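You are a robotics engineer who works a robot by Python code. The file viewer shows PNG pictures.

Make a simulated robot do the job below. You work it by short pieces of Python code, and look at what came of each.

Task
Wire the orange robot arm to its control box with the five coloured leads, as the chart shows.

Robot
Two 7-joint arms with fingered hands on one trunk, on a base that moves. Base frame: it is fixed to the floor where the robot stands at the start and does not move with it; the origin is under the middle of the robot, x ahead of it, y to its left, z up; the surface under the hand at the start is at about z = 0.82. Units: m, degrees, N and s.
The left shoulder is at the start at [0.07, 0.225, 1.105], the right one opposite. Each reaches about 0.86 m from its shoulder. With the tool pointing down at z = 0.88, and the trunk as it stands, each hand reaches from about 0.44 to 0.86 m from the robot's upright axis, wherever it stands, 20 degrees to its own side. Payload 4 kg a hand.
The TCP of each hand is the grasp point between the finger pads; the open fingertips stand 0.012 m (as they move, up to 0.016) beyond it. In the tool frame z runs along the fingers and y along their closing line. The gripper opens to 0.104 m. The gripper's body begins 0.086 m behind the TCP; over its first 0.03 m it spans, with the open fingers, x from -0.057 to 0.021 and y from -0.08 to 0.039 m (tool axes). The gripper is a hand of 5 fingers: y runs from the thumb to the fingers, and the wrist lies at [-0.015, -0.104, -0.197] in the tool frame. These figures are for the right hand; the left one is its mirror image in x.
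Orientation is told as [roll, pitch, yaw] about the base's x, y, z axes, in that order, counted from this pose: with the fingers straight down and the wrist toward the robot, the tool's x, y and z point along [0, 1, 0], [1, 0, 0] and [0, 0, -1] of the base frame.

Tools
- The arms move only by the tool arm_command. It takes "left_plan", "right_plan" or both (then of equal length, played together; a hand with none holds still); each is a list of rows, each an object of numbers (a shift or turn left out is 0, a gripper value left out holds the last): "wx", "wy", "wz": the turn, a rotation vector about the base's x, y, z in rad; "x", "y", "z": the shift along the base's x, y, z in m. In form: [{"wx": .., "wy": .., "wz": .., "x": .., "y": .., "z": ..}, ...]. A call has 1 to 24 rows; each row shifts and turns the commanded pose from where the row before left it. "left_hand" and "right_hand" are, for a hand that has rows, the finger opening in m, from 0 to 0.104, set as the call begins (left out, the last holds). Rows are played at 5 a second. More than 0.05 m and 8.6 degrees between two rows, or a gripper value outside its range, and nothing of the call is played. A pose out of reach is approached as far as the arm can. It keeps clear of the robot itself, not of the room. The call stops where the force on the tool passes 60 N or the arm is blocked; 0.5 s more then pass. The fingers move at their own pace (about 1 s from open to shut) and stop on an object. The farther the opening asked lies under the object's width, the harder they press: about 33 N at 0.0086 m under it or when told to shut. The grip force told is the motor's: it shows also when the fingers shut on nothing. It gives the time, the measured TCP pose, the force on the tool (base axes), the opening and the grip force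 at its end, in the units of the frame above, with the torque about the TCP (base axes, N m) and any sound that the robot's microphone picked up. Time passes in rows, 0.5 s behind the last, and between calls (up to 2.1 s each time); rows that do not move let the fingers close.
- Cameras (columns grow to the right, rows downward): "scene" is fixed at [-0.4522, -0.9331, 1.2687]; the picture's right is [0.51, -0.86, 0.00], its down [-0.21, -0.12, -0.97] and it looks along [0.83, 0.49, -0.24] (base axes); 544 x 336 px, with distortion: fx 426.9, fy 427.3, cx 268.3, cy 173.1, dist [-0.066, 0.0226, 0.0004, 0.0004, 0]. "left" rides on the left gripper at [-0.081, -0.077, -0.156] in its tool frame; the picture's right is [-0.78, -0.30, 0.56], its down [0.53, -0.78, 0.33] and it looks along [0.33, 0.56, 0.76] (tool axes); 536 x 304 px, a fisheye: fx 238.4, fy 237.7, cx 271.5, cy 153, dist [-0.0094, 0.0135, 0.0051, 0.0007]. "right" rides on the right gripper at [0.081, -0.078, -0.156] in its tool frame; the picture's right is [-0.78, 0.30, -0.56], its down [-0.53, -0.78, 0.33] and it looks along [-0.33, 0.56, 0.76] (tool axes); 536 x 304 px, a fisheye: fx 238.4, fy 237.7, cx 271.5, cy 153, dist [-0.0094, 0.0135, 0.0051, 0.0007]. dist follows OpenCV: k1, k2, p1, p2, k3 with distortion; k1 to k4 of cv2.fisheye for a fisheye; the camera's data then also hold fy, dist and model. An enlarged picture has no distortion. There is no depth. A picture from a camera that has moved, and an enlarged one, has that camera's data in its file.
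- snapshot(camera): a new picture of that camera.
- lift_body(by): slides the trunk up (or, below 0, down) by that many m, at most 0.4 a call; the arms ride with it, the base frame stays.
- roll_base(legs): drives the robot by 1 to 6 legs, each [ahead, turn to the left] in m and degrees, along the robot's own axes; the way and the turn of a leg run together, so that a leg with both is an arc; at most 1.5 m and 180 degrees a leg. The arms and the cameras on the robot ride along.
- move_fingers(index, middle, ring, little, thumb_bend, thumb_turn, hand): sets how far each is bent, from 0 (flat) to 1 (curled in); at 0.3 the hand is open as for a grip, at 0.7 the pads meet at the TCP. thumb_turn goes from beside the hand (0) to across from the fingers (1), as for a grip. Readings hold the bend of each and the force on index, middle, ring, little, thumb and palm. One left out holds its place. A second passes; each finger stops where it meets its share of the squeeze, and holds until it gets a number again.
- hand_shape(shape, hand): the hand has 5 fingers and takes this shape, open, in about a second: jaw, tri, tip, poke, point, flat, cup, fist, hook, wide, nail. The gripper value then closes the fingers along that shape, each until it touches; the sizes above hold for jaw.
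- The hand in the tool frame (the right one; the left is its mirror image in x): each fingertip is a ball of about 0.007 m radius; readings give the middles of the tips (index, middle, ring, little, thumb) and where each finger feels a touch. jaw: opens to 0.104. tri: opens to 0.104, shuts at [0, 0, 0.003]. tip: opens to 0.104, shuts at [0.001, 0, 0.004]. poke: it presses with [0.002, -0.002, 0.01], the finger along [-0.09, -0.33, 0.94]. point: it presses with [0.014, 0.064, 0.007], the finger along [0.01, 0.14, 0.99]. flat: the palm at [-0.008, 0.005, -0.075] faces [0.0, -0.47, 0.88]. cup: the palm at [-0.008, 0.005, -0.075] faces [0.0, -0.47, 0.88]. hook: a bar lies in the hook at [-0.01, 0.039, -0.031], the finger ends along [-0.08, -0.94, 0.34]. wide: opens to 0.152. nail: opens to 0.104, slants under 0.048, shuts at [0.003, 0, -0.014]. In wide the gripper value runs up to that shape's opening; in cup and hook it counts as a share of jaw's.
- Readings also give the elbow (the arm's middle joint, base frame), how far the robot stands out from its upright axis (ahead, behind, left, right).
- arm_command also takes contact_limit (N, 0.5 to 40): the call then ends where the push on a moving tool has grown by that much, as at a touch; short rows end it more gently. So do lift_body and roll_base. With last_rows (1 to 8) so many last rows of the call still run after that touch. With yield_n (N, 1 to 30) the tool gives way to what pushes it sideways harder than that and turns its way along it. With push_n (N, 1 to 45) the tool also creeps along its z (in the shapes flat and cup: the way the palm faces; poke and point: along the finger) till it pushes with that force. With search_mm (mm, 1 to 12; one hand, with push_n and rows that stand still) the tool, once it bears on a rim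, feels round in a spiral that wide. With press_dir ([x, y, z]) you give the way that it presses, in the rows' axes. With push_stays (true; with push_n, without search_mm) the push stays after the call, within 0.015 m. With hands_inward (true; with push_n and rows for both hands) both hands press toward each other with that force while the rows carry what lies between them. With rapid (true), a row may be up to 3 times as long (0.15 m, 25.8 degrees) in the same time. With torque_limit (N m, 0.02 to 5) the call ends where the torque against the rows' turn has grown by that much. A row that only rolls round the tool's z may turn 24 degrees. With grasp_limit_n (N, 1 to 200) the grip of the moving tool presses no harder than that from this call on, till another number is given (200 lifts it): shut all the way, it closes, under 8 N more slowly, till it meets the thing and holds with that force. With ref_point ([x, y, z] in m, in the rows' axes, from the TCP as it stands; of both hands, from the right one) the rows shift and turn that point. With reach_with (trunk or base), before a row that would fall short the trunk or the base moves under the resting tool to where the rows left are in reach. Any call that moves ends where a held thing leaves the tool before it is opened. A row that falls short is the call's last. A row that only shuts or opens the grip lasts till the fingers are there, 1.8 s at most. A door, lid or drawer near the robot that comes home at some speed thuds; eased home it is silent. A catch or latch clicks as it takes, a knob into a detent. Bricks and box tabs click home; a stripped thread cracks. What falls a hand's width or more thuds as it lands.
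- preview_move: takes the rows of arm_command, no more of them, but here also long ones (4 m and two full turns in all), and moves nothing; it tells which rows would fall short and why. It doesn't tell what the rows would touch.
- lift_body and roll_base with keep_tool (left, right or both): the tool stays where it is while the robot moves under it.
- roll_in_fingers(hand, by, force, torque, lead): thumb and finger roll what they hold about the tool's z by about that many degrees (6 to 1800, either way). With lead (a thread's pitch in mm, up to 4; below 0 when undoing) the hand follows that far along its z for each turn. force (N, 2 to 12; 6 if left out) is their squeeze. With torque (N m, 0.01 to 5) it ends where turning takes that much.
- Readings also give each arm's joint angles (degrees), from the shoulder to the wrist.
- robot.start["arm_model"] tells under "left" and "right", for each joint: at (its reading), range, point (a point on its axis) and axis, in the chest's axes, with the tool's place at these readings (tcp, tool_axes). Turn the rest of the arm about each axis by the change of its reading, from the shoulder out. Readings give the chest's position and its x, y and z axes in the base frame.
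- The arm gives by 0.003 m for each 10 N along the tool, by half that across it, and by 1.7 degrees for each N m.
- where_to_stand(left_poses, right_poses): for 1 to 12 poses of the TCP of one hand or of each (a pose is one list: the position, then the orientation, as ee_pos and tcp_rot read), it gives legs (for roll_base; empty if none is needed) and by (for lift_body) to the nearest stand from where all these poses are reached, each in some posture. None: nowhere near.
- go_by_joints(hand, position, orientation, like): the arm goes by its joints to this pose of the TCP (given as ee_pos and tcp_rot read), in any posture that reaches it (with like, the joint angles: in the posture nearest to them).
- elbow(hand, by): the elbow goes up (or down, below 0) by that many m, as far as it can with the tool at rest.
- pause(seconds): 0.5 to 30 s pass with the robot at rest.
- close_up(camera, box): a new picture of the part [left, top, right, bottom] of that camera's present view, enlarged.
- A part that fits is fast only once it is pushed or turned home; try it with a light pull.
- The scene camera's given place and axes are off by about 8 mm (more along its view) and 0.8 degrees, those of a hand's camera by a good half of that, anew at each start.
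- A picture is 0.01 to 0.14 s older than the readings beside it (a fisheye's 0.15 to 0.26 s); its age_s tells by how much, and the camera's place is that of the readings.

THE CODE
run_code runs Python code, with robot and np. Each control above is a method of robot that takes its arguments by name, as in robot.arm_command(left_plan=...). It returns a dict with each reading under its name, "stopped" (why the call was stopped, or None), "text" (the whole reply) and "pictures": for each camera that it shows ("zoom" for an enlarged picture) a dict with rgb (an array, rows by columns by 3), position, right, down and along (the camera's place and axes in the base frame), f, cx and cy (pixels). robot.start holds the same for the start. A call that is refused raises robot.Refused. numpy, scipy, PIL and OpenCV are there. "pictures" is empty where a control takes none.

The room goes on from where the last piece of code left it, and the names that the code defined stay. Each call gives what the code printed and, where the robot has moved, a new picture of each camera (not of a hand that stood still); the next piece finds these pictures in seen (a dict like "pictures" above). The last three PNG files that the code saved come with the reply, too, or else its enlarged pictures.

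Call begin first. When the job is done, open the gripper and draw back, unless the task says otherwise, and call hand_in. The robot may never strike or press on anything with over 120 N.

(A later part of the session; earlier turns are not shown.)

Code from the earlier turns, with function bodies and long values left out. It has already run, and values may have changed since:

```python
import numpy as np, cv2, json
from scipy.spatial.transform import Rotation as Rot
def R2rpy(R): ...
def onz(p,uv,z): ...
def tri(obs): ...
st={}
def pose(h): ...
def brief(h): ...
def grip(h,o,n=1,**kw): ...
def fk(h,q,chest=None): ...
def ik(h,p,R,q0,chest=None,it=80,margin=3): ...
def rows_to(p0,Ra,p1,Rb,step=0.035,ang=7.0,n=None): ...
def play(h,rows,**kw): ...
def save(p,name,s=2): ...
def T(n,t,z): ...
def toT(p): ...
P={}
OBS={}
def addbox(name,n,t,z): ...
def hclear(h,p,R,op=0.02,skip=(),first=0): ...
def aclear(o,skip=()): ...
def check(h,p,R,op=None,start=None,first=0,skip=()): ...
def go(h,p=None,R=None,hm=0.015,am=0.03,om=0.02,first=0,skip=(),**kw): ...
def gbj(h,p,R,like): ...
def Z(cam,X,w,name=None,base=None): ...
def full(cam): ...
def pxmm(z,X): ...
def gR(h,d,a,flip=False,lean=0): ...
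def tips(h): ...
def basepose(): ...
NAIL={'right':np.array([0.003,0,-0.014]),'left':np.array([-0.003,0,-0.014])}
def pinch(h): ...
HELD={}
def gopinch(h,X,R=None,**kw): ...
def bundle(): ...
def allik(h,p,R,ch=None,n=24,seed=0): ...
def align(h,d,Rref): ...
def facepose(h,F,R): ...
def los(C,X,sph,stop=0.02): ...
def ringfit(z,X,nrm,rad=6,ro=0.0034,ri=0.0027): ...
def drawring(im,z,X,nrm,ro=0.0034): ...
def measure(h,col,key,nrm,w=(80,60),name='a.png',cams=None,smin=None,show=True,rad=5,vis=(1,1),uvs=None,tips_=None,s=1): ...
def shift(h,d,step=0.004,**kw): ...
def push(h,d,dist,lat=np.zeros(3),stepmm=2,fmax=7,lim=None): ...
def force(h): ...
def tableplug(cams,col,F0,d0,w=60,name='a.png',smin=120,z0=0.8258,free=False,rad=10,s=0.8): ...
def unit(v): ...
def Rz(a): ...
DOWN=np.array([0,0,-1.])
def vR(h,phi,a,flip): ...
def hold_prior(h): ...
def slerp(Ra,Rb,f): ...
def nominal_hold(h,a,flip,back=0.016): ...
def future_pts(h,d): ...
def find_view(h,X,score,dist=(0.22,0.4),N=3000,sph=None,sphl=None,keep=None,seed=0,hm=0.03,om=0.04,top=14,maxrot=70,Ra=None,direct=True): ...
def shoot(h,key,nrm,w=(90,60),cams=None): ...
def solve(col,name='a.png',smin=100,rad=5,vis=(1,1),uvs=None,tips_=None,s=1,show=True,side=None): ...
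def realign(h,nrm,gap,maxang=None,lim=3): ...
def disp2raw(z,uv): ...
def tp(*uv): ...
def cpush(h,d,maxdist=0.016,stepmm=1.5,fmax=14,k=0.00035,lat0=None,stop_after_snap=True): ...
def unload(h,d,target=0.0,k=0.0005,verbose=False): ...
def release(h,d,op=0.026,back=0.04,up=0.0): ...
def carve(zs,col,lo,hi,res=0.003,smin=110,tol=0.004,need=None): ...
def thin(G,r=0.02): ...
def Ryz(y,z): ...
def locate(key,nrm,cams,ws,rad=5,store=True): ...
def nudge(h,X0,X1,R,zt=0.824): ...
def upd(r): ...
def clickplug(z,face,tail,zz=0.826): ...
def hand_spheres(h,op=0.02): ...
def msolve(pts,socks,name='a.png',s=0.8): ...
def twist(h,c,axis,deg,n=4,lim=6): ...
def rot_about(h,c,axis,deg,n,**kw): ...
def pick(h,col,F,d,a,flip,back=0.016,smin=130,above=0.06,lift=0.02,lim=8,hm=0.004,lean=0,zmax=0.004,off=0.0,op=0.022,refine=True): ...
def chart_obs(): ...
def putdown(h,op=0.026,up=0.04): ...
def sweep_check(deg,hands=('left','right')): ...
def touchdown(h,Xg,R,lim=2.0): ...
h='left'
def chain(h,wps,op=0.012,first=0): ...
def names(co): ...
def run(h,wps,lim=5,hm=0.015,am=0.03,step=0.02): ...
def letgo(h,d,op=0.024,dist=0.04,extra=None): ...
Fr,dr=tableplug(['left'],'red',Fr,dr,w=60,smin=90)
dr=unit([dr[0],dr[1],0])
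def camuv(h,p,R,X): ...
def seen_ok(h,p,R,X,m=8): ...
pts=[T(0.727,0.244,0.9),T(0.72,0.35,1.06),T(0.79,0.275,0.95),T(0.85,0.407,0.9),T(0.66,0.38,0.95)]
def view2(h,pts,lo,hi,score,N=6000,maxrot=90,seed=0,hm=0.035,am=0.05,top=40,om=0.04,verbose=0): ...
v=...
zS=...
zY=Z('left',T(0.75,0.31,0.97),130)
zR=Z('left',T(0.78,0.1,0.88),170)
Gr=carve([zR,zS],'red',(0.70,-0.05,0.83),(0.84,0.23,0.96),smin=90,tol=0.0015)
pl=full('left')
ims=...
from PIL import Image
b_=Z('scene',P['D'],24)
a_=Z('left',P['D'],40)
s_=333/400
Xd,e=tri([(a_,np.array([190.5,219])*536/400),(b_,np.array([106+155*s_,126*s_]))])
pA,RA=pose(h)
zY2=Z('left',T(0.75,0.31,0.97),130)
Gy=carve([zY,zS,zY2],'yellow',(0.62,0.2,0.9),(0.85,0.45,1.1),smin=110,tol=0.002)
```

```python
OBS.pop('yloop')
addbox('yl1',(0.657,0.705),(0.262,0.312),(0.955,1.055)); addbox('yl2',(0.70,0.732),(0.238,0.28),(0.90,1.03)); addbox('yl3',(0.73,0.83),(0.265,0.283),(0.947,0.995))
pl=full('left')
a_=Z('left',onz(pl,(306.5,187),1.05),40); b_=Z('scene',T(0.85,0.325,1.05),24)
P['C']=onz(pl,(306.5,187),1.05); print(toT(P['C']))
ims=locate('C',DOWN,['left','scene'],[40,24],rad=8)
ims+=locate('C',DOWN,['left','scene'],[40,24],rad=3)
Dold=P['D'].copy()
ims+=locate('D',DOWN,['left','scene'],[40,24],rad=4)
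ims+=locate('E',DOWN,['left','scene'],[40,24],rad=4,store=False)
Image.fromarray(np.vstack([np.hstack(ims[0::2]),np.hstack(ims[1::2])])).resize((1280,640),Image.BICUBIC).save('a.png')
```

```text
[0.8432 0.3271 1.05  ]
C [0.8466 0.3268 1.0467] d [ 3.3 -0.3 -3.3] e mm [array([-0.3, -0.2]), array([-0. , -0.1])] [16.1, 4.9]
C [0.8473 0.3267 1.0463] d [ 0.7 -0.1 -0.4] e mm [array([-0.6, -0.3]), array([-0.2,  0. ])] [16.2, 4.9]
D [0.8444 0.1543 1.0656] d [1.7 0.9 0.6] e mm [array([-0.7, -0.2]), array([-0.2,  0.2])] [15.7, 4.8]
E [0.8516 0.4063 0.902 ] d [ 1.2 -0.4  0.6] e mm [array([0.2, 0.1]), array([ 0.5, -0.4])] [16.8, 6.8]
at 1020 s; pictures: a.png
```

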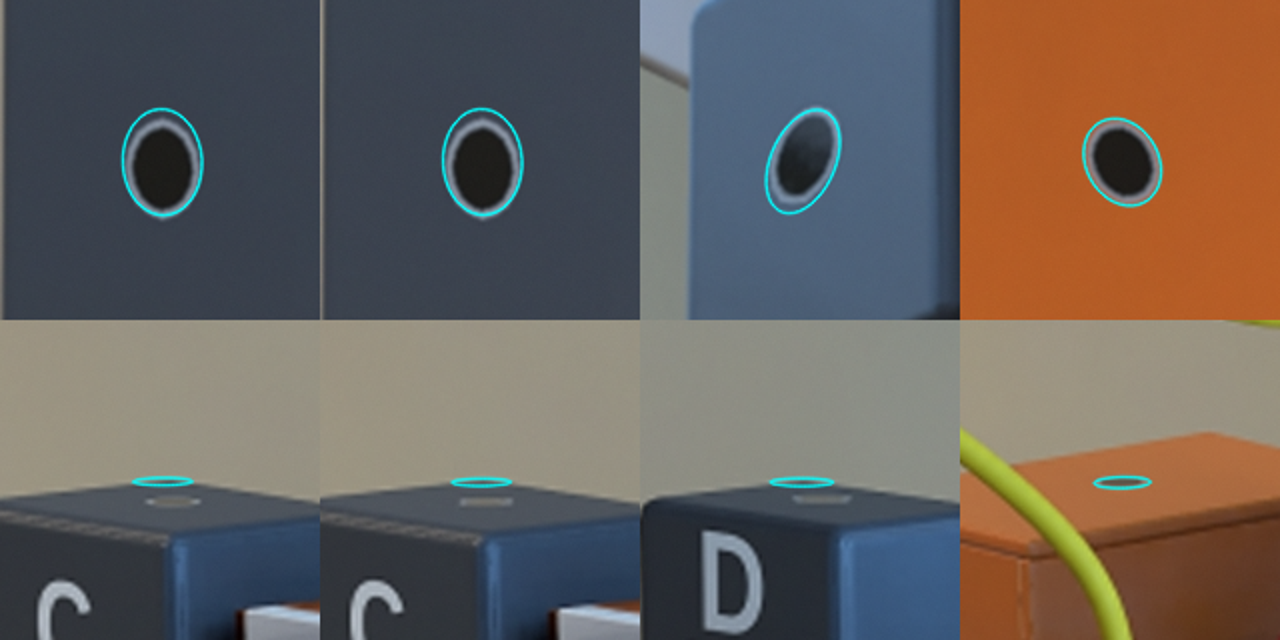

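```python
def man(key,offs,ws=(40,24),cams=('left','scene'),rad=3):
    zs=[Z(c,P[key],w) for c,w in zip(cams,ws)]
    uv=[ringfit(z,P[key],DOWN,rad=rad)[0]+np.array(o) for z,o in zip(zs,offs)]
    X,e=tri(list(zip(zs,uv))); print(key,toT(X),[np.round(e_/pxmm(z,X),1) for e_,z in zip(e,zs)])
    ims=[]
    for z,u in zip(zs,uv):
        im=z['rgb'].copy(); im=drawring(im,z,X,DOWN); c=np.int32(u); im=np.pad(im,((80,80),(80,80),(0,0))); ims.append(im[c[1]:c[1]+160,c[0]:c[0]+160])
    return X,ims
Xc,i1=man('C',[(0,3),(2.5,10)]); Xd,i2=man('D',[(1,-2),(10,8.5)])
ims=i1+i2
Image.fromarray(np.hstack(ims)).resize((1280,320),Image.BICUBIC).save('a.png')
zg=Z('left',T(0.66,0.34,0.84),90); save(zg,'b.png',1)
```

```text
C [0.8492 0.3274 1.0434] [array([-0.2, -0.1]), array([ 0.1, -0.3])]
D [0.8466 0.1521 1.0631] [array([-0.7, -0.2]), array([-0.2,  0.2])]
at 1020 s; pictures: a.png, b.png
```

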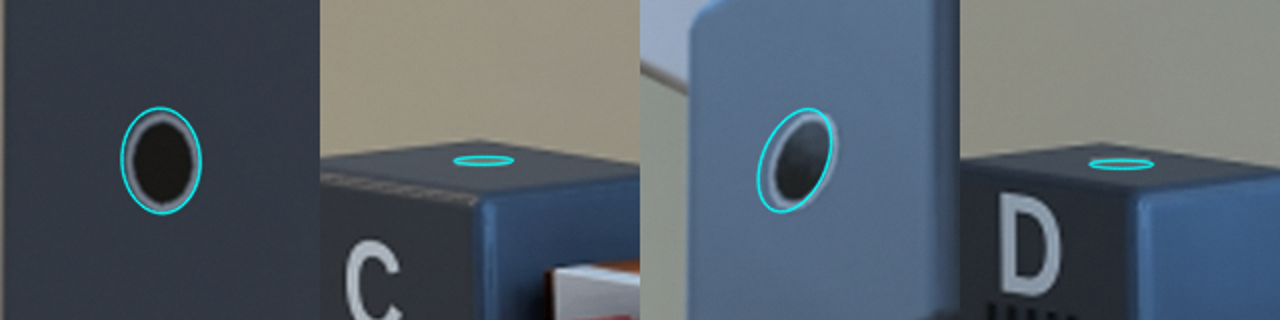

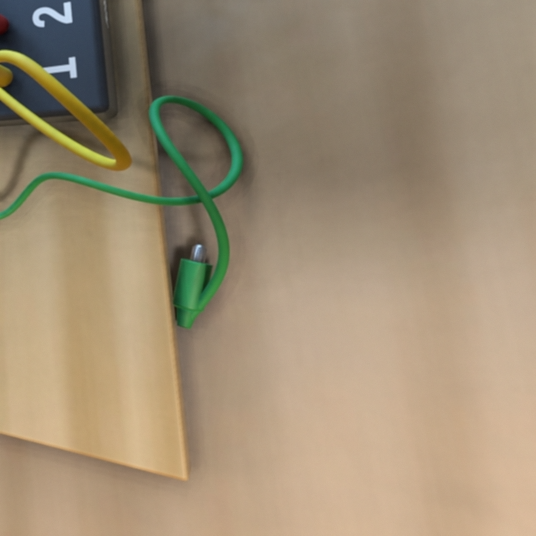

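```python
P['C']=Xc; P['D']=Xd
addbox('Cm',(0.826,0.873),(0.303,0.352),(0.995,1.044)); addbox('Dm',(0.826,0.868),(0.13,0.175),(1.0,1.0635))
print(aclear(fk(h,st['left_joint angles'])[2]),st['stands out'])
r=upd(robot.roll_base(legs=[[-0.13,0]],keep_tool='right')); print(r['stopped'],basepose()); brief('right'); brief('left'); print(st['right_joint angles'],toT(pose('right')[0])); chart_obs()
nominal_hold(h,30,True)
for phi in [-30,-20,-10,0,10,20]:
    R=align(h,DOWN,vR(h,phi,30,True)); p=facepose(h,P['E'],R)
    s=allik(h,p,R,n=12)
    print(phi,hclear(h,p,R,0.024,first=7,skip=('batt',)),s[0] if s else None)
```

```text
(0.1971, 'yl1', 9) [0.613, 0.27, 0.589, 0.585]
None (array([0.0531, 0.1665]), np.float64(-29.900000000000002))
right p [0.3353, -0.5782, 1.1529] r [0.5, 16.0, -40.6] F [0.1, 0.9, -2.5] op 0.0001 gf 24.8 ff [17.7, 1.8, 0.7, 2.2, 21.8, 0.0] stop None
left p [0.7358, 0.2508, 1.1647] r [19.6, 3.0, -69.9] F [-0.5, 0.0, -0.4] op 0.0236 gf 0.0 ff [0.0, 0.0, 0.0, 0.0, 0.0, 0.0] stop None
[90.0, 40.6, -71.0, 52.7, 75.3, -84.1, 8.9] [ 0.4499 -0.4943  1.1529]
-30 (0.026, 'Cm', 15) None
-20 (0.0225, 'Cm', 15) (29.158629100122283, array([ 28.,  51.,  -4.,  34., -63.,  67.,  14.]), (0.1544, 'batt', 16))
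-10 (0.0188, 'toparm', 16) (34.99848198730809, array([ 20.,  63., -30.,  50., -28.,  42.,  13.]), (0.1577, 'batt', 16))
0 (0.0119, 'Cm', 16) (34.79211128434436, array([ 14.,  65., -28.,  61., -25.,  25.,  17.]), (0.157, 'yl1', 16))
10 (0.0058, 'Cm', 16) (34.34898799922129, array([  9.,  64., -23.,  69., -37.,  11.,  32.]), (0.1305, 'yl1', 16))
20 (0.0019, 'Cm', 16) (34.459477343710056, array([  8.,  64., -25.,  75.,  15.,  -6., -16.]), (0.1015, 'yl1', 16))
at 1023 s; pictures: scene, left
```

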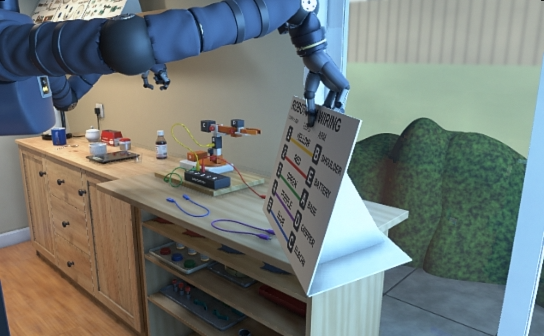

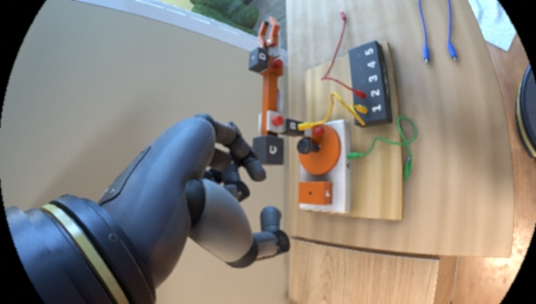

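```python
pA,RA=pose(h)
Rp=gR(h,dr,30,True); Xp=Fr-dr*0.016
def RV(phi,a=30): return align(h,DOWN,vR(h,phi,a,True))
wps0=[(T(0.66,0.15,1.13),slerp(RA,Rp,0.3)),(T(0.68,-0.03,0.98),slerp(RA,Rp,0.85)),(Xp+[0,0,0.05],Rp)]
wps1=[(Xp+[0,0,0.0],Rp),(Xp+T(-0.03,0,0.05),Rp),(T(0.66,0.03,0.92),slerp(Rp,RV(30),0.5)),(T(0.62,0.17,0.93),RV(30)),(T(0.62,0.30,0.91),RV(0)),(T(0.66,0.39,0.91),RV(-20)),(T(0.75,0.42,0.93),RV(-20)),(T(0.85,0.407,0.945),RV(-20)),(T(0.85,0.407,0.917),RV(-20))]
chain(h,wps0+wps1,op=0.02)
```

```text
[0.66 0.15 1.13] {'hand': (0.0835, 'yl1', 7), 'arm': (0.1591, 'yl1', 10), 'oth': 0.33, 'ik': 0.0, 'q': array([ 39.,  48., -19., 119.,  44., -94.,  23.])}
[ 0.68 -0.03  0.98] {'hand': (0.0923, 'toparm', 16), 'arm': (0.1171, 'yl1', 11), 'oth': 0.33, 'ik': 0.0, 'q': array([ 31.,  16., -28.,  95.,   5., -76.,  65.])}
[ 0.7719 -0.055   0.8758] {'hand': (0.0458, 'toparm', 17), 'arm': (0.1178, 'yl1', 11), 'oth': 0.33, 'ik': 0.0, 'q': array([ 38.,   8., -25.,  57.,   1., -48.,  72.])}
[ 0.7719 -0.055   0.8258] {'hand': (-0.0029, 'table', 7), 'arm': (0.081, 'box', 16), 'oth': 0.33, 'ik': 0.0, 'q': array([ 39.,   6., -25.,  45.,  -1., -38.,  74.])}
[ 0.7419 -0.055   0.8758] {'hand': (0.0137, 'table', 7), 'arm': (0.0974, 'box', 16), 'oth': 0.33, 'ik': 0.0, 'q': array([ 33.,   8., -25.,  65.,  -1., -52.,  74.])}
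[0.66 0.03 0.92] {'hand': (0.05, 'table', 7), 'arm': (0.1326, 'yl1', 12), 'oth': 0.33, 'ik': 0.0, 'q': array([ 28.,  25., -44.,  99., -11., -76.,  46.])}
[0.62 0.17 0.93] {'hand': (0.0565, 'box', 0), 'arm': (0.1495, 'yl1', 12), 'oth': 0.33, 'ik': 0.0, 'q': array([ 22.,  51., -61., 119., -25., -77.,  20.])}
[0.62 0.3  0.91] {'hand': (0.0316, 'yl1', 15), 'arm': (0.1659, 'yl1', 16), 'oth': 0.33, 'ik': 0.0001, 'q': array([  6.,  85., -62., 116., -64., -35.,  66.])}
[0.66 0.39 0.91] {'hand': (0.0184, 'yl1', 15), 'arm': (0.1668, 'table', 16), 'oth': 0.33, 'ik': 0.0001, 'q': array([   5.,   91.,  -61.,   91., -137.,  -40.,  135.])}
[0.75 0.42 0.93] {'hand': (0.048, 'yl1', 15), 'arm': (0.1527, 'clutter', 16), 'oth': 0.33, 'ik': 0.0001, 'q': array([  18.,   83.,  -60.,   70., -164.,  -45.,  164.])}
[0.85  0.407 0.945] {'hand': (0.02, 'Cm', 15), 'arm': (0.156, 'clutter', 16), 'oth': 0.33, 'ik': 0.0081, 'q': array([  58.,   68.,  -98.,   41., -164.,  -55.,  172.])}
[0.85  0.407 0.917] {'hand': (0.008, 'batt', 0), 'arm': (0.154, 'batt', 16), 'oth': 0.33, 'ik': 0.0, 'q': array([  58.,   61., -107.,   30., -156.,  -61.,  171.])}
at 1023 s; pictures: none, as the robot has not moved
```

```python
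print(run(h,wps0,step=0.03))
def prevw(h,wps,n=3):
    p,R=pose(h); rows=[]
    for X,R2 in wps:
        p2=X-R2@NAIL[h]; rows+=rows_to(p,R,p2,R2,n=n); p,R=p2,R2
    return robot.preview_move(**{h+'_plan':rows})['text']
print(prevw(h,wps1[1:],3))
```

```text
[0.6607 0.1504 1.1289] [-0.2 -0.6 -0.9] 0.0236 0.1 [38.1, 46.9, -17.9, 118.5, 43.8, -94.1, 22.2]
[ 0.6793 -0.0306  0.9808] [-0.1  0.2  0.2] 0.0236 0.1 [30.7, 15.7, -27.2, 95.0, 4.7, -75.6, 64.5]
[ 0.7718 -0.055   0.8756] [-0.2 -1.1  0.2] 0.0236 0.1 [39.0, 9.6, -27.9, 56.4, 2.4, -47.2, 74.3]
True
every row is in reach
left fingertips at the last pose, as now bent (base frame): [[0.908, 0.201, 0.918], [0.9, 0.233, 0.945], [0.903, 0.235, 0.962], [0.904, 0.236, 0.975], [0.928, 0.235, 0.919]]
at 1051 s; pictures: scene, left
```

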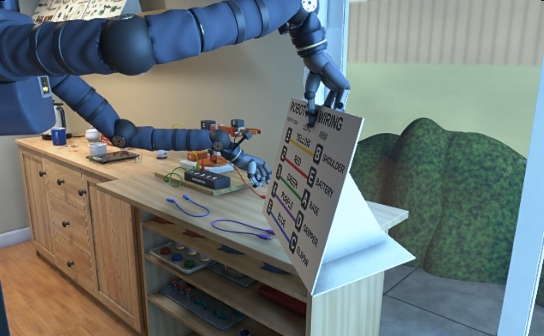

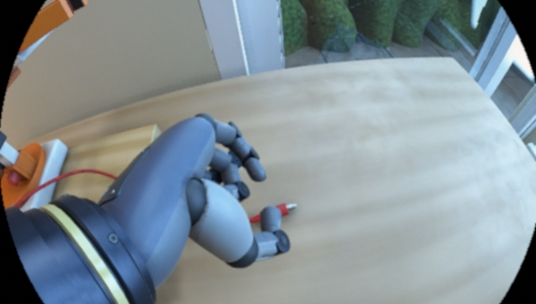

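```python
ok=pick('left','red',Fr,dr,30,True,smin=90,above=0.04,op=0.022,lift=0.02)
print(ok); brief('left')
```

```text
refined [ 1.6 -1.1  0.2] [ 0.1645 -0.9864  0.003 ] [266] arm (0.0939, 'box', 16)
STOPPED stopped in row 7 (left hand): the force on the tool changed by as much as was asked; the commanded pose now lies on the row's line, as far along as the tool got
tips z [0.8261, 0.8279] pinch [ 0.7715 -0.0547  0.8281] [0.3, 0.0, 0.1, 0.0, 0.1, 0.1] [[0.0032, 0.0227, -0.008], None, None, None, None]
op 0.0061 gf 3.4 idx [-0.0039  0.0078 -0.0141] th [-0.0016 -0.0127 -0.0149] ff [4.7, 0.0, 0.0, 0.1, 4.9, 0.1] [[-0.0034, 0.0037, -0.012], None, None, None, [-0.0021, -0.0077, -0.0135]]
op 0.0054 gf 4.2 idx [-0.004   0.0087 -0.0139] th [-0.0016 -0.0127 -0.0149] ff [3.4, 0.1, 0.0, 0.0, 3.2, 0.1]
True
left p [0.7431, -0.2202, 0.8348] r [-30.5, -0.1, -3.1] F [0.4, -0.4, -0.6] op 0.0054 gf 4.2 ff [3.4, 0.1, 0.0, 0.0, 3.2, 0.1] stop None
at 1059 s; pictures: scene, left, a.png
```

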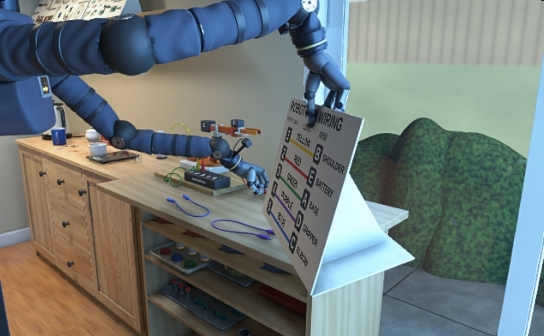

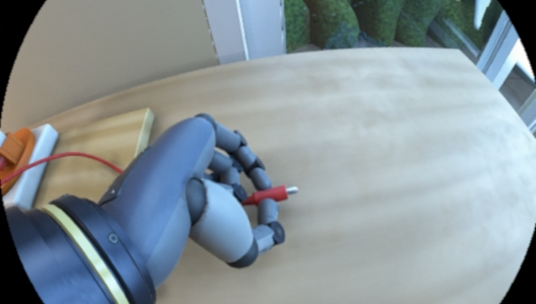

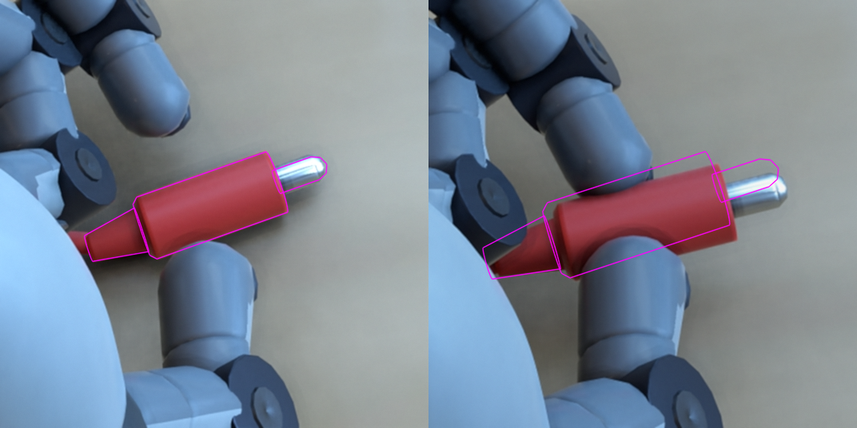

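```python
grip(h,0.0,n=3,grasp_limit_n=19); print(tips(h))
print(run(h,[(Xp+T(-0.03,0,0.05),Rp),(T(0.65,0.03,0.92),slerp(Rp,RV(30),0.5)),(T(0.60,0.17,0.93),RV(30))],lim=4,hm=0.01))
upd(robot.pause(seconds=0.5)); save(Z('scene',T(0.72,0.2,0.92),100),'a.png',2)
```

```text
op 0.0044 gf 8.3 idx [-0.0046  0.0078 -0.014 ] th [-0.0016 -0.0127 -0.0149] ff [8.4, 0.0, 0.0, 0.1, 7.6, 0.0]
[ 0.742  -0.0559  0.8744] [-0.3 -0.2 -0.8] 0.0044 8.5 [34.0, 9.3, -26.9, 65.1, -0.7, -52.0, 76.0]
[0.6499 0.0296 0.9215] [0.1 0.4 0.7] 0.0044 8.7 [28.3, 26.1, -46.5, 100.2, -10.5, -77.8, 48.7]
[0.5989 0.1702 0.9303] [0.2 0.6 0. ] 0.0044 8.8 [22.1, 50.7, -64.3, 121.4, -26.1, -81.0, 21.9]
True
at 1075 s; pictures: scene, left, a.png
```

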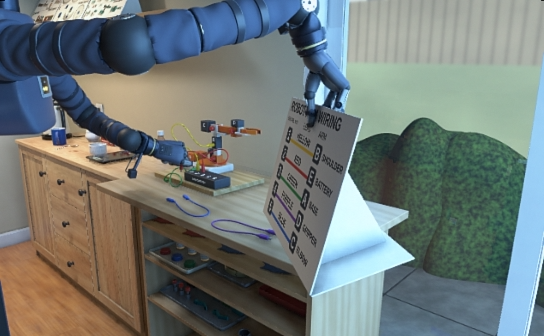

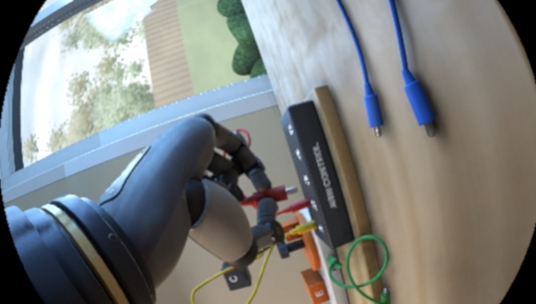

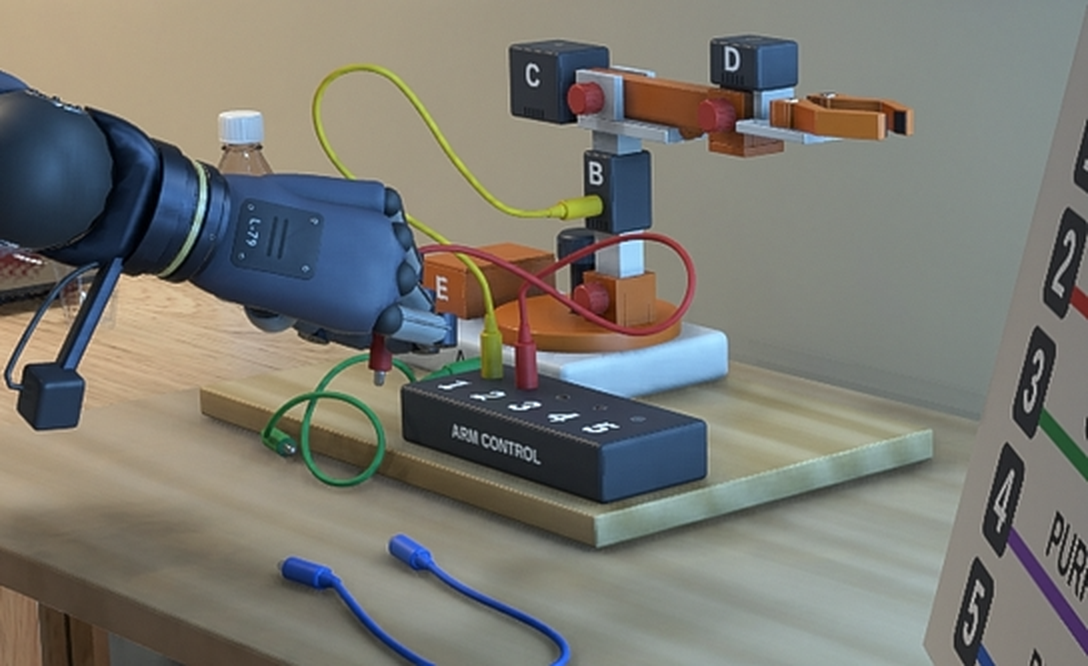

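```python
print(run(h,[(T(0.60,0.30,0.925),RV(0)),(T(0.64,0.39,0.925),RV(-15))],lim=3,hm=0.01))
upd(robot.pause(seconds=0.5)); save(Z('scene',T(0.72,0.28,0.92),100),'a.png',2)
```

```text
[0.6014 0.3019 0.9256] [-0.1 -0.3 -0.1] 0.0042 9.0 [8.2, 88.5, -66.1, 120.4, -63.8, -37.6, 64.9]
[0.6391 0.388  0.9238] [-0.  -0.4  0.5] 0.0042 9.0 [4.2, 95.4, -65.2, 99.9, -119.8, -39.1, 121.1]
True
at 1085 s; pictures: scene, left, a.png
```

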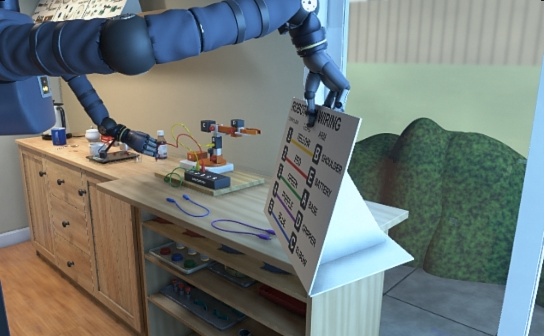

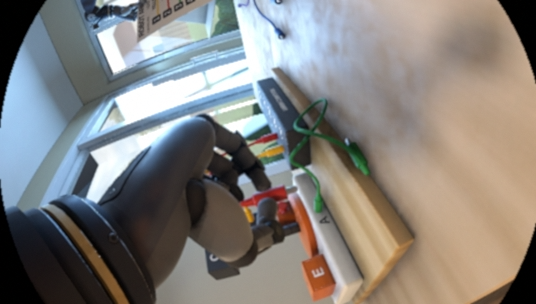

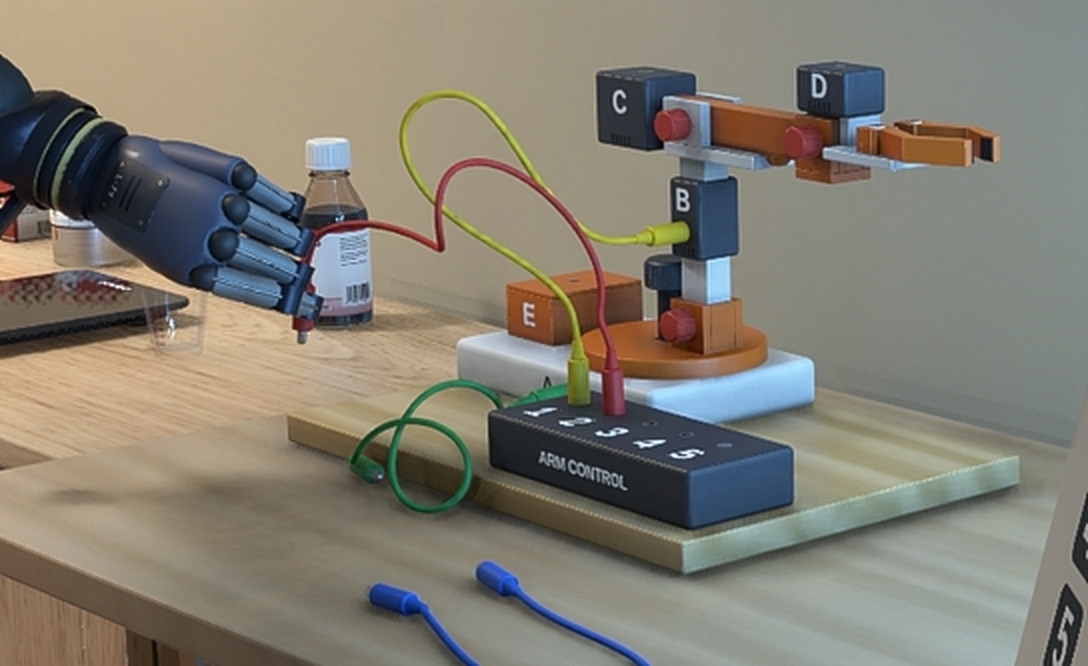

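```python
def nullcurve(h,p,R,q0,n=14,dstep=6):
    out={}
    for sg in (1,-1):
        q=np.array(q0,float); prevv=None
        for i in range(n):
            pp,RR,o,a=fk(h,q); J=np.array([np.r_[np.cross(a[k],pp-o[k]),0.25*a[k]] for k in range(7)]).T
            v=np.linalg.svd(J)[2][-1]
            if prevv is None: v=v*np.sign(v[2])*sg
            elif v@prevv<0: v=-v
            prevv=v
            for _ in range(1): q,e=ik(h,p,R,q+v*dstep*2,margin=0)
            out[sg*(i+1)]=(np.round(q),round(float(fk(h,q)[2][3][2]),3),round(e,4))
    return dict(sorted(out.items()))
pA,RA=pose(h); print(st['left_joint angles'],st['left_elbow'])
for k,v in nullcurve(h,pA,RA,st['left_joint angles'],n=20).items():
    if k>-3: print(k,v)
```

```text
[4.2, 95.4, -65.2, 100.0, -119.6, -39.0, 121.0] [0.5148, 0.5115, 1.3046]
-2 (array([  22.,   95.,  -81.,  100., -122.,  -38.,  122.]), 1.298, np.float64(0.0))
-1 (array([  13.,   95.,  -73.,  100., -121.,  -38.,  121.]), 1.3, np.float64(0.0))
1 (array([  -5.,   96.,  -57.,  100., -118.,  -40.,  120.]), 1.305, np.float64(0.0))
2 (array([ -13.,   96.,  -50.,  100., -117.,  -41.,  119.]), 1.307, np.float64(0.0))
3 (array([ -22.,   97.,  -42.,  100., -115.,  -42.,  118.]), 1.311, np.float64(0.0))
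4 (array([ -31.,   99.,  -35.,  100., -112.,  -44.,  117.]), 1.316, np.float64(0.0))
5 (array([ -40.,  101.,  -29.,  100., -108.,  -47.,  115.]), 1.321, np.float64(0.0))
6 (array([ -48.,  105.,  -25.,  100., -104.,  -51.,  114.]), 1.328, np.float64(0.0001))
7 (array([-55., 110., -23., 100., -99., -57., 112.]), 1.335, np.float64(0.0001))
8 (array([-61., 116., -23., 100., -93., -63., 112.]), 1.339, np.float64(0.0))
9 (array([-66., 121., -24., 100., -89., -69., 111.]), 1.339, np.float64(0.0001))
10 (array([-66., 121., -24., 100., -89., -69., 111.]), 1.339, np.float64(0.0))
11 (array([-66., 121., -24., 100., -89., -69., 111.]), 1.339, np.float64(0.0))
12 (array([-66., 121., -24., 100., -89., -69., 111.]), 1.339, np.float64(0.0))
13 (array([-66., 121., -24., 100., -89., -69., 111.]), 1.339, np.float64(0.0))
14 (array([-66., 121., -24., 100., -89., -69., 111.]), 1.339, np.float64(0.0))
15 (array([-66., 121., -24., 100., -89., -69., 111.]), 1.339, np.float64(0.0))
16 (array([-66., 121., -24., 100., -89., -69., 111.]), 1.339, np.float64(0.0))
17 (array([-66., 121., -24., 100., -89., -69., 111.]), 1.339, np.float64(0.0))
18 (array([-66., 121., -24., 100., -89., -69., 111.]), 1.339, np.float64(0.0))
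19 (array([-66., 121., -24., 100., -89., -69., 111.]), 1.339, np.float64(0.0))
20 (array([-66., 121., -24., 100., -89., -69., 111.]), 1.339, np.float64(0.0))
at 1085 s; pictures: none, as the robot has not moved
```

```python
def jsim(h,q0,q1,n=12):
    p0_=fk(h,q0)[0]; p1_=fk(h,q1)[0]; dev=0; hc=(9,); ac=(9,); path=[]
    for f in np.linspace(0,1,n):
        q=np.array(q0)*(1-f)+np.array(q1)*f; p,R,o,a=fk(h,q); path.append(p+R@NAIL[h])
        dev=max(dev,np.linalg.norm(p-(p0_*(1-f)+p1_*f))); hc=min(hc,hclear(h,p,R,0.012)); ac=min(ac,aclear(o))
    return round(dev,3),hc,ac,np.round(toT(path[n//2]),3)
q0=st['left_joint angles']
S_=allik(h,pA,RA,n=60); seenq=[]
for sc,q,ac in sorted(S_,key=lambda s:s[1][1]):
    if any(np.abs(q-u).max()<10 for u in seenq): continue
    seenq.append(q); print(q,round(float(fk(h,q)[2][3][2]),3),jsim(h,q0,q))
```

```text
[   8.    3.   69.  100.   62. -102. -149.] 0.965 (np.float64(0.294), (-0.0289, 'yl1', 3), (0.0374, 'yl1', 16), array([0.788, 0.498, 1.076]))
[  -4.    9.   58.  100.   74.  -88. -143.] 0.966 (np.float64(0.233), (-0.0282, 'yl1', 17), (0.0372, 'yl1', 16), array([0.783, 0.464, 1.01 ]))
[ -15.   17.   48.  100.   84.  -75. -141.] 0.986 (np.float64(0.185), (-0.0207, 'yl1', 4), (0.0539, 'yl1', 16), array([0.764, 0.446, 0.953]))
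[  84.   23.  137.  100.  -51. -111.  126.] 1.244 (np.float64(0.766), (0.0302, 'yl1', 18), (0.1193, 'yl1', 16), array([0.452, 0.778, 1.515]))
[ -33.   36.   34.  100.  107.  -49. -144.] 1.062 (np.float64(0.121), (-0.0098, 'board', 2), (0.1018, 'yl1', 16), array([0.714, 0.438, 0.873]))
[-37.  40.  31. 100. -67.  43.  34.] 1.083 (np.float64(0.108), (-0.0082, 'yl1', 15), (0.1139, 'yl1', 16), array([0.681, 0.296, 0.884]))
[-46.  52.  26. 100. -45.  31.  20.] 1.14 (np.float64(0.084), (-0.0031, 'yl1', 15), (0.1389, 'yl1', 16), array([0.669, 0.332, 0.869]))
[-62.  69.  23. 100.   7.  25. -20.] 1.221 (np.float64(0.087), (0.0066, 'table', 2), (0.1522, 'table', 16), array([0.642, 0.395, 0.842]))
[ -0.  95. -61. 100.  61.  39. -60.] 1.301 (np.float64(0.147), (-0.0038, 'table', 2), (0.1801, 'table', 16), array([0.589, 0.482, 0.835]))
[  10.   95.  -71.  100. -120.  -38.  121.] 1.301 (np.float64(0.0), (0.0493, 'yl1', 15), (0.1798, 'table', 16), array([0.637, 0.39 , 0.922]))
[ 23.  95. -83. 100.  58.  37. -58.] 1.299 (np.float64(0.144), (-0.002, 'table', 2), (0.1807, 'table', 16), array([0.593, 0.488, 0.837]))
[  27.   95.  -86.  100. -123.  -37.  123.] 1.298 (np.float64(0.001), (0.0493, 'yl1', 15), (0.1823, 'table', 16), array([0.639, 0.39 , 0.925]))
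[  37.   95.  -95.  100. -124.  -36.  123.] 1.296 (np.float64(0.002), (0.0492, 'yl1', 15), (0.1823, 'table', 16), array([0.64 , 0.391, 0.926]))
[  43.   95. -101.  100.   55.   36.  -56.] 1.294 (np.float64(0.143), (0.0013, 'table', 2), (0.1812, 'table', 16), array([0.599, 0.488, 0.84 ]))
[  56.   95. -113.  100.   53.   35.  -55.] 1.289 (np.float64(0.142), (0.0025, 'table', 2), (0.1794, 'table', 16), array([0.602, 0.489, 0.841]))
[ -11.   96.  -52.  100. -117.  -41.  119.] 1.306 (np.float64(0.0), (0.0493, 'yl1', 15), (0.1799, 'table', 16), array([0.638, 0.388, 0.924]))
[-10.  96. -53. 100.  63.  40. -61.] 1.306 (np.float64(0.15), (-0.0057, 'table', 2), (0.18, 'table', 16), array([0.583, 0.486, 0.833]))
[  70.   96. -125.  100.   51.   34.  -53.] 1.285 (np.float64(0.142), (0.0081, 'table', 2), (0.1815, 'table', 16), array([0.609, 0.491, 0.847]))
[  78.   97. -132.  100. -132.  -33.  128.] 1.282 (np.float64(0.01), (0.0493, 'yl1', 15), (0.1815, 'table', 16), array([0.641, 0.398, 0.931]))
[  81.   97. -135.  100.   48.   32.  -51.] 1.28 (np.float64(0.14), (0.0114, 'table', 2), (0.1795, 'table', 16), array([0.614, 0.497, 0.851]))
[-24.  98. -41. 100.  66.  43. -62.] 1.314 (np.float64(0.156), (-0.0051, 'table', 2), (0.1823, 'table', 16), array([0.576, 0.488, 0.833]))
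[ -30.   99.  -36.  100. -112.  -44.  117.] 1.316 (np.float64(0.005), (0.0485, 'yl1', 15), (0.1823, 'table', 16), array([0.64 , 0.393, 0.927]))
[  92.   99. -143.  100.   43.   31.  -48.] 1.272 (np.float64(0.141), (0.021, 'table', 2), (0.1819, 'table', 16), array([0.624, 0.502, 0.861]))
[ -45.  103.  -26.  100. -106.  -49.  114.] 1.323 (np.float64(0.014), (0.049, 'yl1', 15), (0.1808, 'table', 16), array([0.64 , 0.4  , 0.929]))
at 1085 s; pictures: none, as the robot has not moved
```

```python
def straight_pose(h,X,q0,j6t):
    q=np.array(q0,float); R=fk(h,q)[1]
    for i in range(40):
        qq=q.copy(); qq[5]+=np.clip((j6t-q[5])*0.6,-4,4); R=fk(h,qq)[1]
        q,e=ik(h,X-R@NAIL[h],R,qq,margin=0)
    return R,q
Xs_=T(0.63,0.41,0.94)
Rs_,qs_=straight_pose(h,Xs_,q0,-6); print(np.round(qs_),np.round(R2rpy(Rs_)),toT(Rs_[:,2]),np.degrees(Rot.from_matrix(Rs_@RA.T).magnitude()))
print(check(h,Xs_-Rs_@NAIL[h],Rs_))
qf=qs_.copy(); qf[4]+=180; qf[5]*=-1; qf[6]-=180; print(jsim(h,qs_,qf))
```

```text
[   8.  105.  -60.  112. -115.   -6.  122.] [  44.   18. -115.] [ 0.7218  0.0658 -0.6889] 24.52170497138873
{'hand': (0.0472, 'yl1', 15), 'arm': (0.1933, 'yl1', 16), 'oth': 0.33, 'ik': 0.0, 'q': array([   6.,  105.,  -59.,  112., -113.,   -6.,  121.])}
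(np.float64(0.023), (0.0472, 'yl1', 15), (0.1934, 'yl1', 16), array([0.621, 0.427, 0.929]))
at 1085 s; pictures: none, as the robot has not moved
```

```python
print(run(h,[(Xs_,Rs_)],lim=3))
q1=np.array(st['left_joint angles']); qf=q1.copy(); qf[4]+=180; qf[5]*=-1; qf[6]-=180; print(q1,qf,jsim(h,q1,qf))
if abs(q1[5])<9 and abs(qf[4])<150 and abs(qf[6])<150:
    pA,RA=pose(h); gbj(h,pA,RA,qf); brief(h)
```

```text
[0.6304 0.4111 0.9405] [ 0.  -0.1  0.3] 0.0042 8.8 [7.4, 105.4, -59.1, 112.1, -117.3, -6.3, 125.5]
True
[   7.4  105.4  -59.1  112.1 -117.3   -6.3  125.5] [  7.4 105.4 -59.1 112.1  62.7   6.3 -54.5] (np.float64(0.024), (0.048, 'yl1', 15), (0.1943, 'yl1', 16), array([0.622, 0.429, 0.93 ]))
Traceback (most recent call last):
  File "code172", line 4, in <module>
    pA,RA=pose(h); gbj(h,pA,RA,qf); brief(h)
                   ~~~^^^^^^^^^^^^
  File "code16", line 4, in gbj
    r=upd(robot.go_by_joints(hand=h,position=[float(v) for v in p],orientation=[float(v) for v in R2rpy(R)],like=[float(v) for v in like]))
          ~~~~~~~~~~~~~~~~~~^^^^^^^^^^^^^^^^^^^^^^^^^^^^^^^^^^^^^^^^^^^^^^^^^^^^^^^^^^^^^^^^^^^^^^^^^^^^^^^^^^^^^^^^^^^^^^^^^^^^^^^^^^^^^^
Refused: it found no way there; nothing moved
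at 1087 s; pictures: scene, left
```

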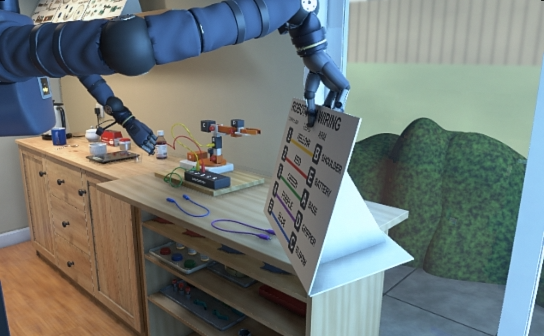

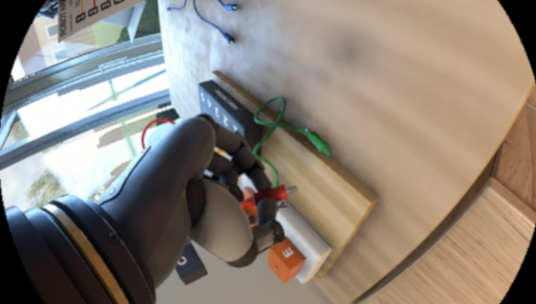

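```python
for j6,dz in [(12,0.01),(18,0.02)]:
    qt=qf.copy(); qt[5]=j6; Rt=fk(h,qt)[1]; Xt=Xs_+[0,0,dz]
    for i in range(5):
        qt,e=ik(h,Xt-Rt@NAIL[h],Rt,qt,margin=0); qt[5]=j6; Rt=fk(h,qt)[1]
    qt,e=ik(h,Xt-Rt@NAIL[h],Rt,qt,margin=0)
    print(np.round(qt),jsim(h,q1,qt))
    try:
        gbj(h,Xt-Rt@NAIL[h],Rt,qt); brief(h); break
    except robot.Refused as ex: print('refused',ex)
```

```text
[  6. 107. -60. 112.  62.  12. -54.] (np.float64(0.036), (0.048, 'yl1', 15), (0.1943, 'yl1', 16), array([0.611, 0.432, 0.927]))
refused it found no way there; nothing moved
[  6. 108. -61. 112.  61.  17. -53.] (np.float64(0.051), (0.048, 'yl1', 15), (0.1943, 'yl1', 16), array([0.599, 0.435, 0.924]))
refused it found no way there; nothing moved
at 1087 s; pictures: scene
```

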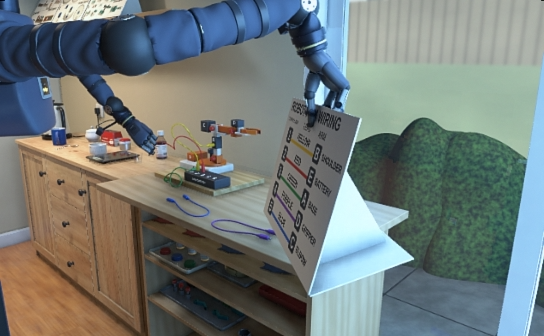

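```python
def posik(h,X,q,w):
    q=np.array(q,float); q[4:]=w
    for i in range(30):
        p,R,o,a=fk(h,q); pp=p+R@NAIL[h]; e=X-pp
        if np.linalg.norm(e)<1e-4: break
        J=np.array([np.cross(a[k],pp-o[k]) for k in range(4)]).T
        q[:4]+=np.degrees(J.T@np.linalg.solve(J@J.T+1e-5*np.eye(3),e))
    return q
def wristpath(h,X,ws,n=6,doit=False):
    q=np.array(st[h+'_joint angles'],float); pf,Rf=fk(h,q)[:2]; pr,Rr=pose(h); Rc=Rf.T@Rr; X0=pinch(h); off=X0-(pf+Rf@NAIL[h])
    poses=[]; w0=q[4:].copy(); N=len(ws)*n; k=0
    for w in ws:
        for f in np.linspace(0,1,n+1)[1:]:
            k+=1; Xk=X0+(X-X0)*k/N; q=posik(h,Xk-off,q,w0+(np.array(w)-w0)*f); R=fk(h,q)[1]@Rc; poses.append((Xk-R@NAIL[h],R))
        w0=np.array(w,float); print(np.round(q),hclear(h,*poses[-1],0.012),aclear(fk(h,q)[2]),toT(R[:,2]),'pin',toT(R@HELD[h][1]))
    if doit:
        rows=[]; p,R=pr,Rr
        for p2,R2 in poses: rows+=rows_to(p,R,p2,R2,step=0.03,ang=6); p,R=p2,R2
        r=play(h,rows,contact_limit=4); print(r['stopped'],st[h+'_joint angles'],toT(pinch(h)))
Xs_=T(0.62,0.42,0.94)
wristpath(h,Xs_,[(-110,-14,118),(-40,-14,48),(-40,16,48),(30,25,-25)])
```

```text
[   6.  106.  -61.  111. -110.  -14.  118.] (0.0548, 'yl1', 15) (0.206, 'yl1', 16) [ 0.747   0.025  -0.6643] pin [-0.1778  0.2851 -0.9419]
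[  6. 106. -60. 118. -40. -14.  48.] (0.0514, 'yl1', 15) (0.1958, 'yl1', 16) [ 0.7626  0.1836 -0.6203] pin [-0.1745  0.3825 -0.9074]
[ 10. 105. -56. 108. -40.  16.  48.] (0.0528, 'yl1', 15) (0.1868, 'yl1', 16) [ 0.604   0.0581 -0.7948] pin [-0.3212  0.4344 -0.8415]
[  5. 106. -62. 105.  30.  25. -25.] (0.0691, 'yl1', 15) (0.221, 'yl1', 16) [ 0.6915 -0.1322 -0.7101] pin [-0.2005  0.253  -0.9465]
at 1087 s; pictures: none, as the robot has not moved
```

```python
def wposes(h,X,ws,n=6):
    q=np.array(st[h+'_joint angles'],float); X0=pinch(h); poses=[]; w0=q[4:].copy(); N=len(ws)*n; k=0
    pf,Rf=fk(h,q)[:2]; off=X0-(pf+Rf@NAIL[h])
    for w in ws:
        for f in np.linspace(0,1,n+1)[1:]:
            k+=1; Xk=X0+(X-X0)*k/N; q=posik(h,Xk-off,q,w0+(np.array(w)-w0)*f); p,R=fk(h,q)[:2]; poses.append((p,R))
        w0=np.array(w,float)
    return poses
def follow(h,poses,q=None,every=3):
    q=np.array(st[h+'_joint angles'] if q is None else q,float); out=[]
    for p,R in poses: q,e=ik(h,p,R,q,margin=0); out.append(np.round(q))
    for o in out[every-1::every]: print(o)
    return q
follow(h,wposes(h,Xs_,[(-110,-14,118),(-40,-14,48),(-40,16,48),(30,25,-25)])); print()
follow(h,wposes(h,Xs_,[(-117,15,125),(-40,25,48),(30,30,-25)]));
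```

```text
[   9.  105.  -62.  112. -116.   -9.  124.]
[  11.  105.  -65.  111. -114.  -12.  121.]
[ 24. 104. -75. 115. -70.  -9.  75.]
[  4. 106. -59. 118. -42. -14.  50.]
[  9. 106. -58. 114. -44.   1.  52.]
[ 13. 104. -58. 108. -43.  17.  50.]
[ 30. 103. -75. 105. -25.  22.  28.]
[ 47. 103. -93. 105.  -3.  22.   2.]

[   9.  105.  -57.  114. -117.    4.  125.]
[  10.  104.  -54.  115. -117.   15.  126.]
[  2. 105. -46. 111. -74.  17.  84.]
[ 19. 102. -60. 105. -45.  26.  51.]
[ 31. 102. -75. 101. -20.  29.  24.]
[ 45. 103. -92. 102.   4.  27.  -5.]
at 1087 s; pictures: none, as the robot has not moved
```

```python
wristpath(h,Xs_,[(-110,-14,118),(-40,-14,48)],doit=True)
q=st['left_joint angles']
wristpath(h,Xs_,[(q[4],18,q[6])],doit=True)
brief(h)
```

```text
[   6.  106.  -61.  112. -110.  -14.  118.] (0.0576, 'yl1', 15) (0.2081, 'yl1', 16) [ 0.7438  0.0289 -0.6678] pin [-0.1822  0.2915 -0.9391]
[  6. 106. -61. 118. -40. -14.  48.] (0.0571, 'yl1', 15) (0.2002, 'yl1', 16) [ 0.7567  0.1908 -0.6253] pin [-0.1829  0.3948 -0.9004]
None [4.4, 106.1, -59.5, 117.8, -41.2, -14.4, 49.0] [0.6206 0.4181 0.9406]
[  9. 105. -54. 107. -41.  18.  49.] (0.0549, 'yl1', 15) (0.1872, 'yl1', 16) [ 0.5807  0.0652 -0.8115] pin [-0.341   0.4528 -0.8238]
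None [6.8, 104.9, -53.2, 107.6, -40.8, 17.5, 49.3] [0.6193 0.4206 0.9397]
left p [0.7042, 0.2776, 0.9298] r [30.6, 19.2, -124.5] F [-0.7, -0.4, -0.4] op 0.004 gf 8.2 ff [8.5, 0.0, 0.0, 0.0, 7.7, 0.0] stop None
at 1092 s; pictures: scene, left
```

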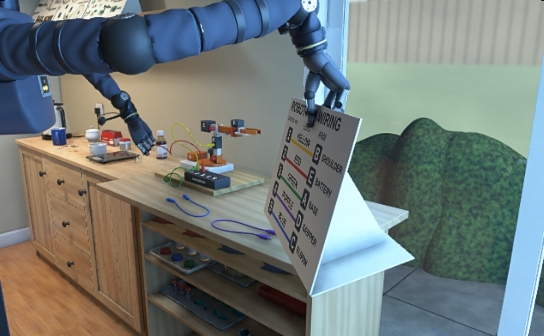

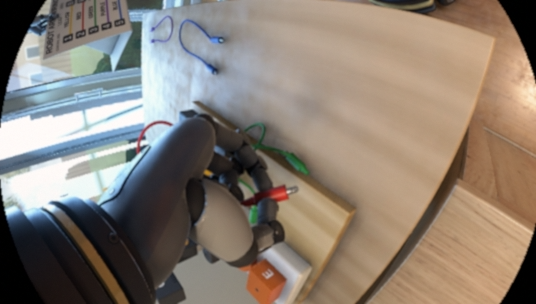

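```python
pA,RA=pose(h)
wps=[(T(0.65,0.41,0.94),slerp(RA,RV(-20),0.5)),(T(0.69,0.41,0.935),RV(-20)),(T(0.76,0.42,0.94),RV(-20)),(T(0.85,0.409,0.947),RV(-15)),(T(0.85,0.407,0.917),RV(-15))]
chain(h,wps,op=0.012,first=7); print(prevw(h,wps,4)[:200])
```

```text
[0.65 0.41 0.94] {'hand': (0.0497, 'yl1', 15), 'arm': (0.1924, 'yl1', 16), 'oth': 0.33, 'ik': 0.0002, 'q': array([ 45.,  99., -89., 101.,  -1.,  22.,   2.])}
[0.69  0.41  0.935] {'hand': (0.0533, 'yl1', 15), 'arm': (0.165, 'clutter', 16), 'oth': 0.33, 'ik': 0.0001, 'q': array([  56.,   92., -107.,   86.,   33.,   41.,  -33.])}
[0.76 0.42 0.94] {'hand': (0.0531, 'batt', 7), 'arm': (0.1575, 'clutter', 16), 'oth': 0.33, 'ik': 0.0, 'q': array([  59.,   83., -105.,   69.,   24.,   47.,  -19.])}
[0.85  0.409 0.947] {'hand': (0.0207, 'Cm', 15), 'arm': (0.1611, 'clutter', 16), 'oth': 0.33, 'ik': 0.0, 'q': array([  63.,   70., -105.,   47.,   21.,   49.,   -8.])}
[0.85  0.407 0.917] {'hand': (0.0087, 'batt', 7), 'arm': (0.1551, 'batt', 16), 'oth': 0.33, 'ik': 0.0, 'q': array([  58.,   65., -104.,   40.,   25.,   52.,  -11.])}
every row is in reach
left fingertips at the last pose, as now bent (base frame): [[0.913, 0.211, 0.914], [0.888, 0.235, 0.949], [0.891, 0.236, 0.966], [0.893, 0.237, 0.979], [0.922, 0.229, 0.918]]
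at 1092 s; pictures: scene
```

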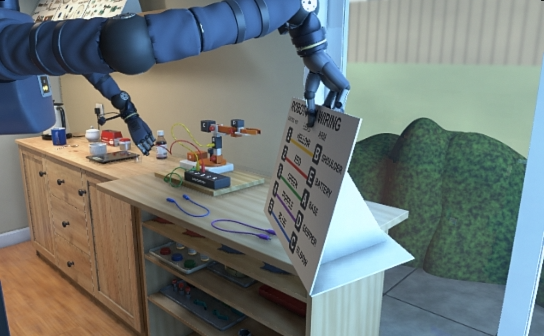

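```python
print(run(h,wps[:3],lim=3))
upd(robot.pause(seconds=0.5)); save(Z('scene',T(0.76,0.32,0.94),80),'a.png',2)
```

```text
[0.6508 0.4098 0.9399] [ 0.2  0.9 -0.6] 0.004 8.4 [42.7, 99.2, -87.8, 100.2, 1.1, 21.8, -0.7]
[0.6896 0.4121 0.9345] [-0.3  0.5  0.3] 0.0041 8.8 [49.3, 91.6, -100.7, 85.3, 32.8, 41.9, -32.8]
[0.7592 0.4187 0.9413] [ 0.8 -0.4 -0.2] 0.004 8.5 [52.4, 83.3, -97.2, 68.2, 22.3, 47.0, -17.8]
True
at 1100 s; pictures: scene, left, a.png
```

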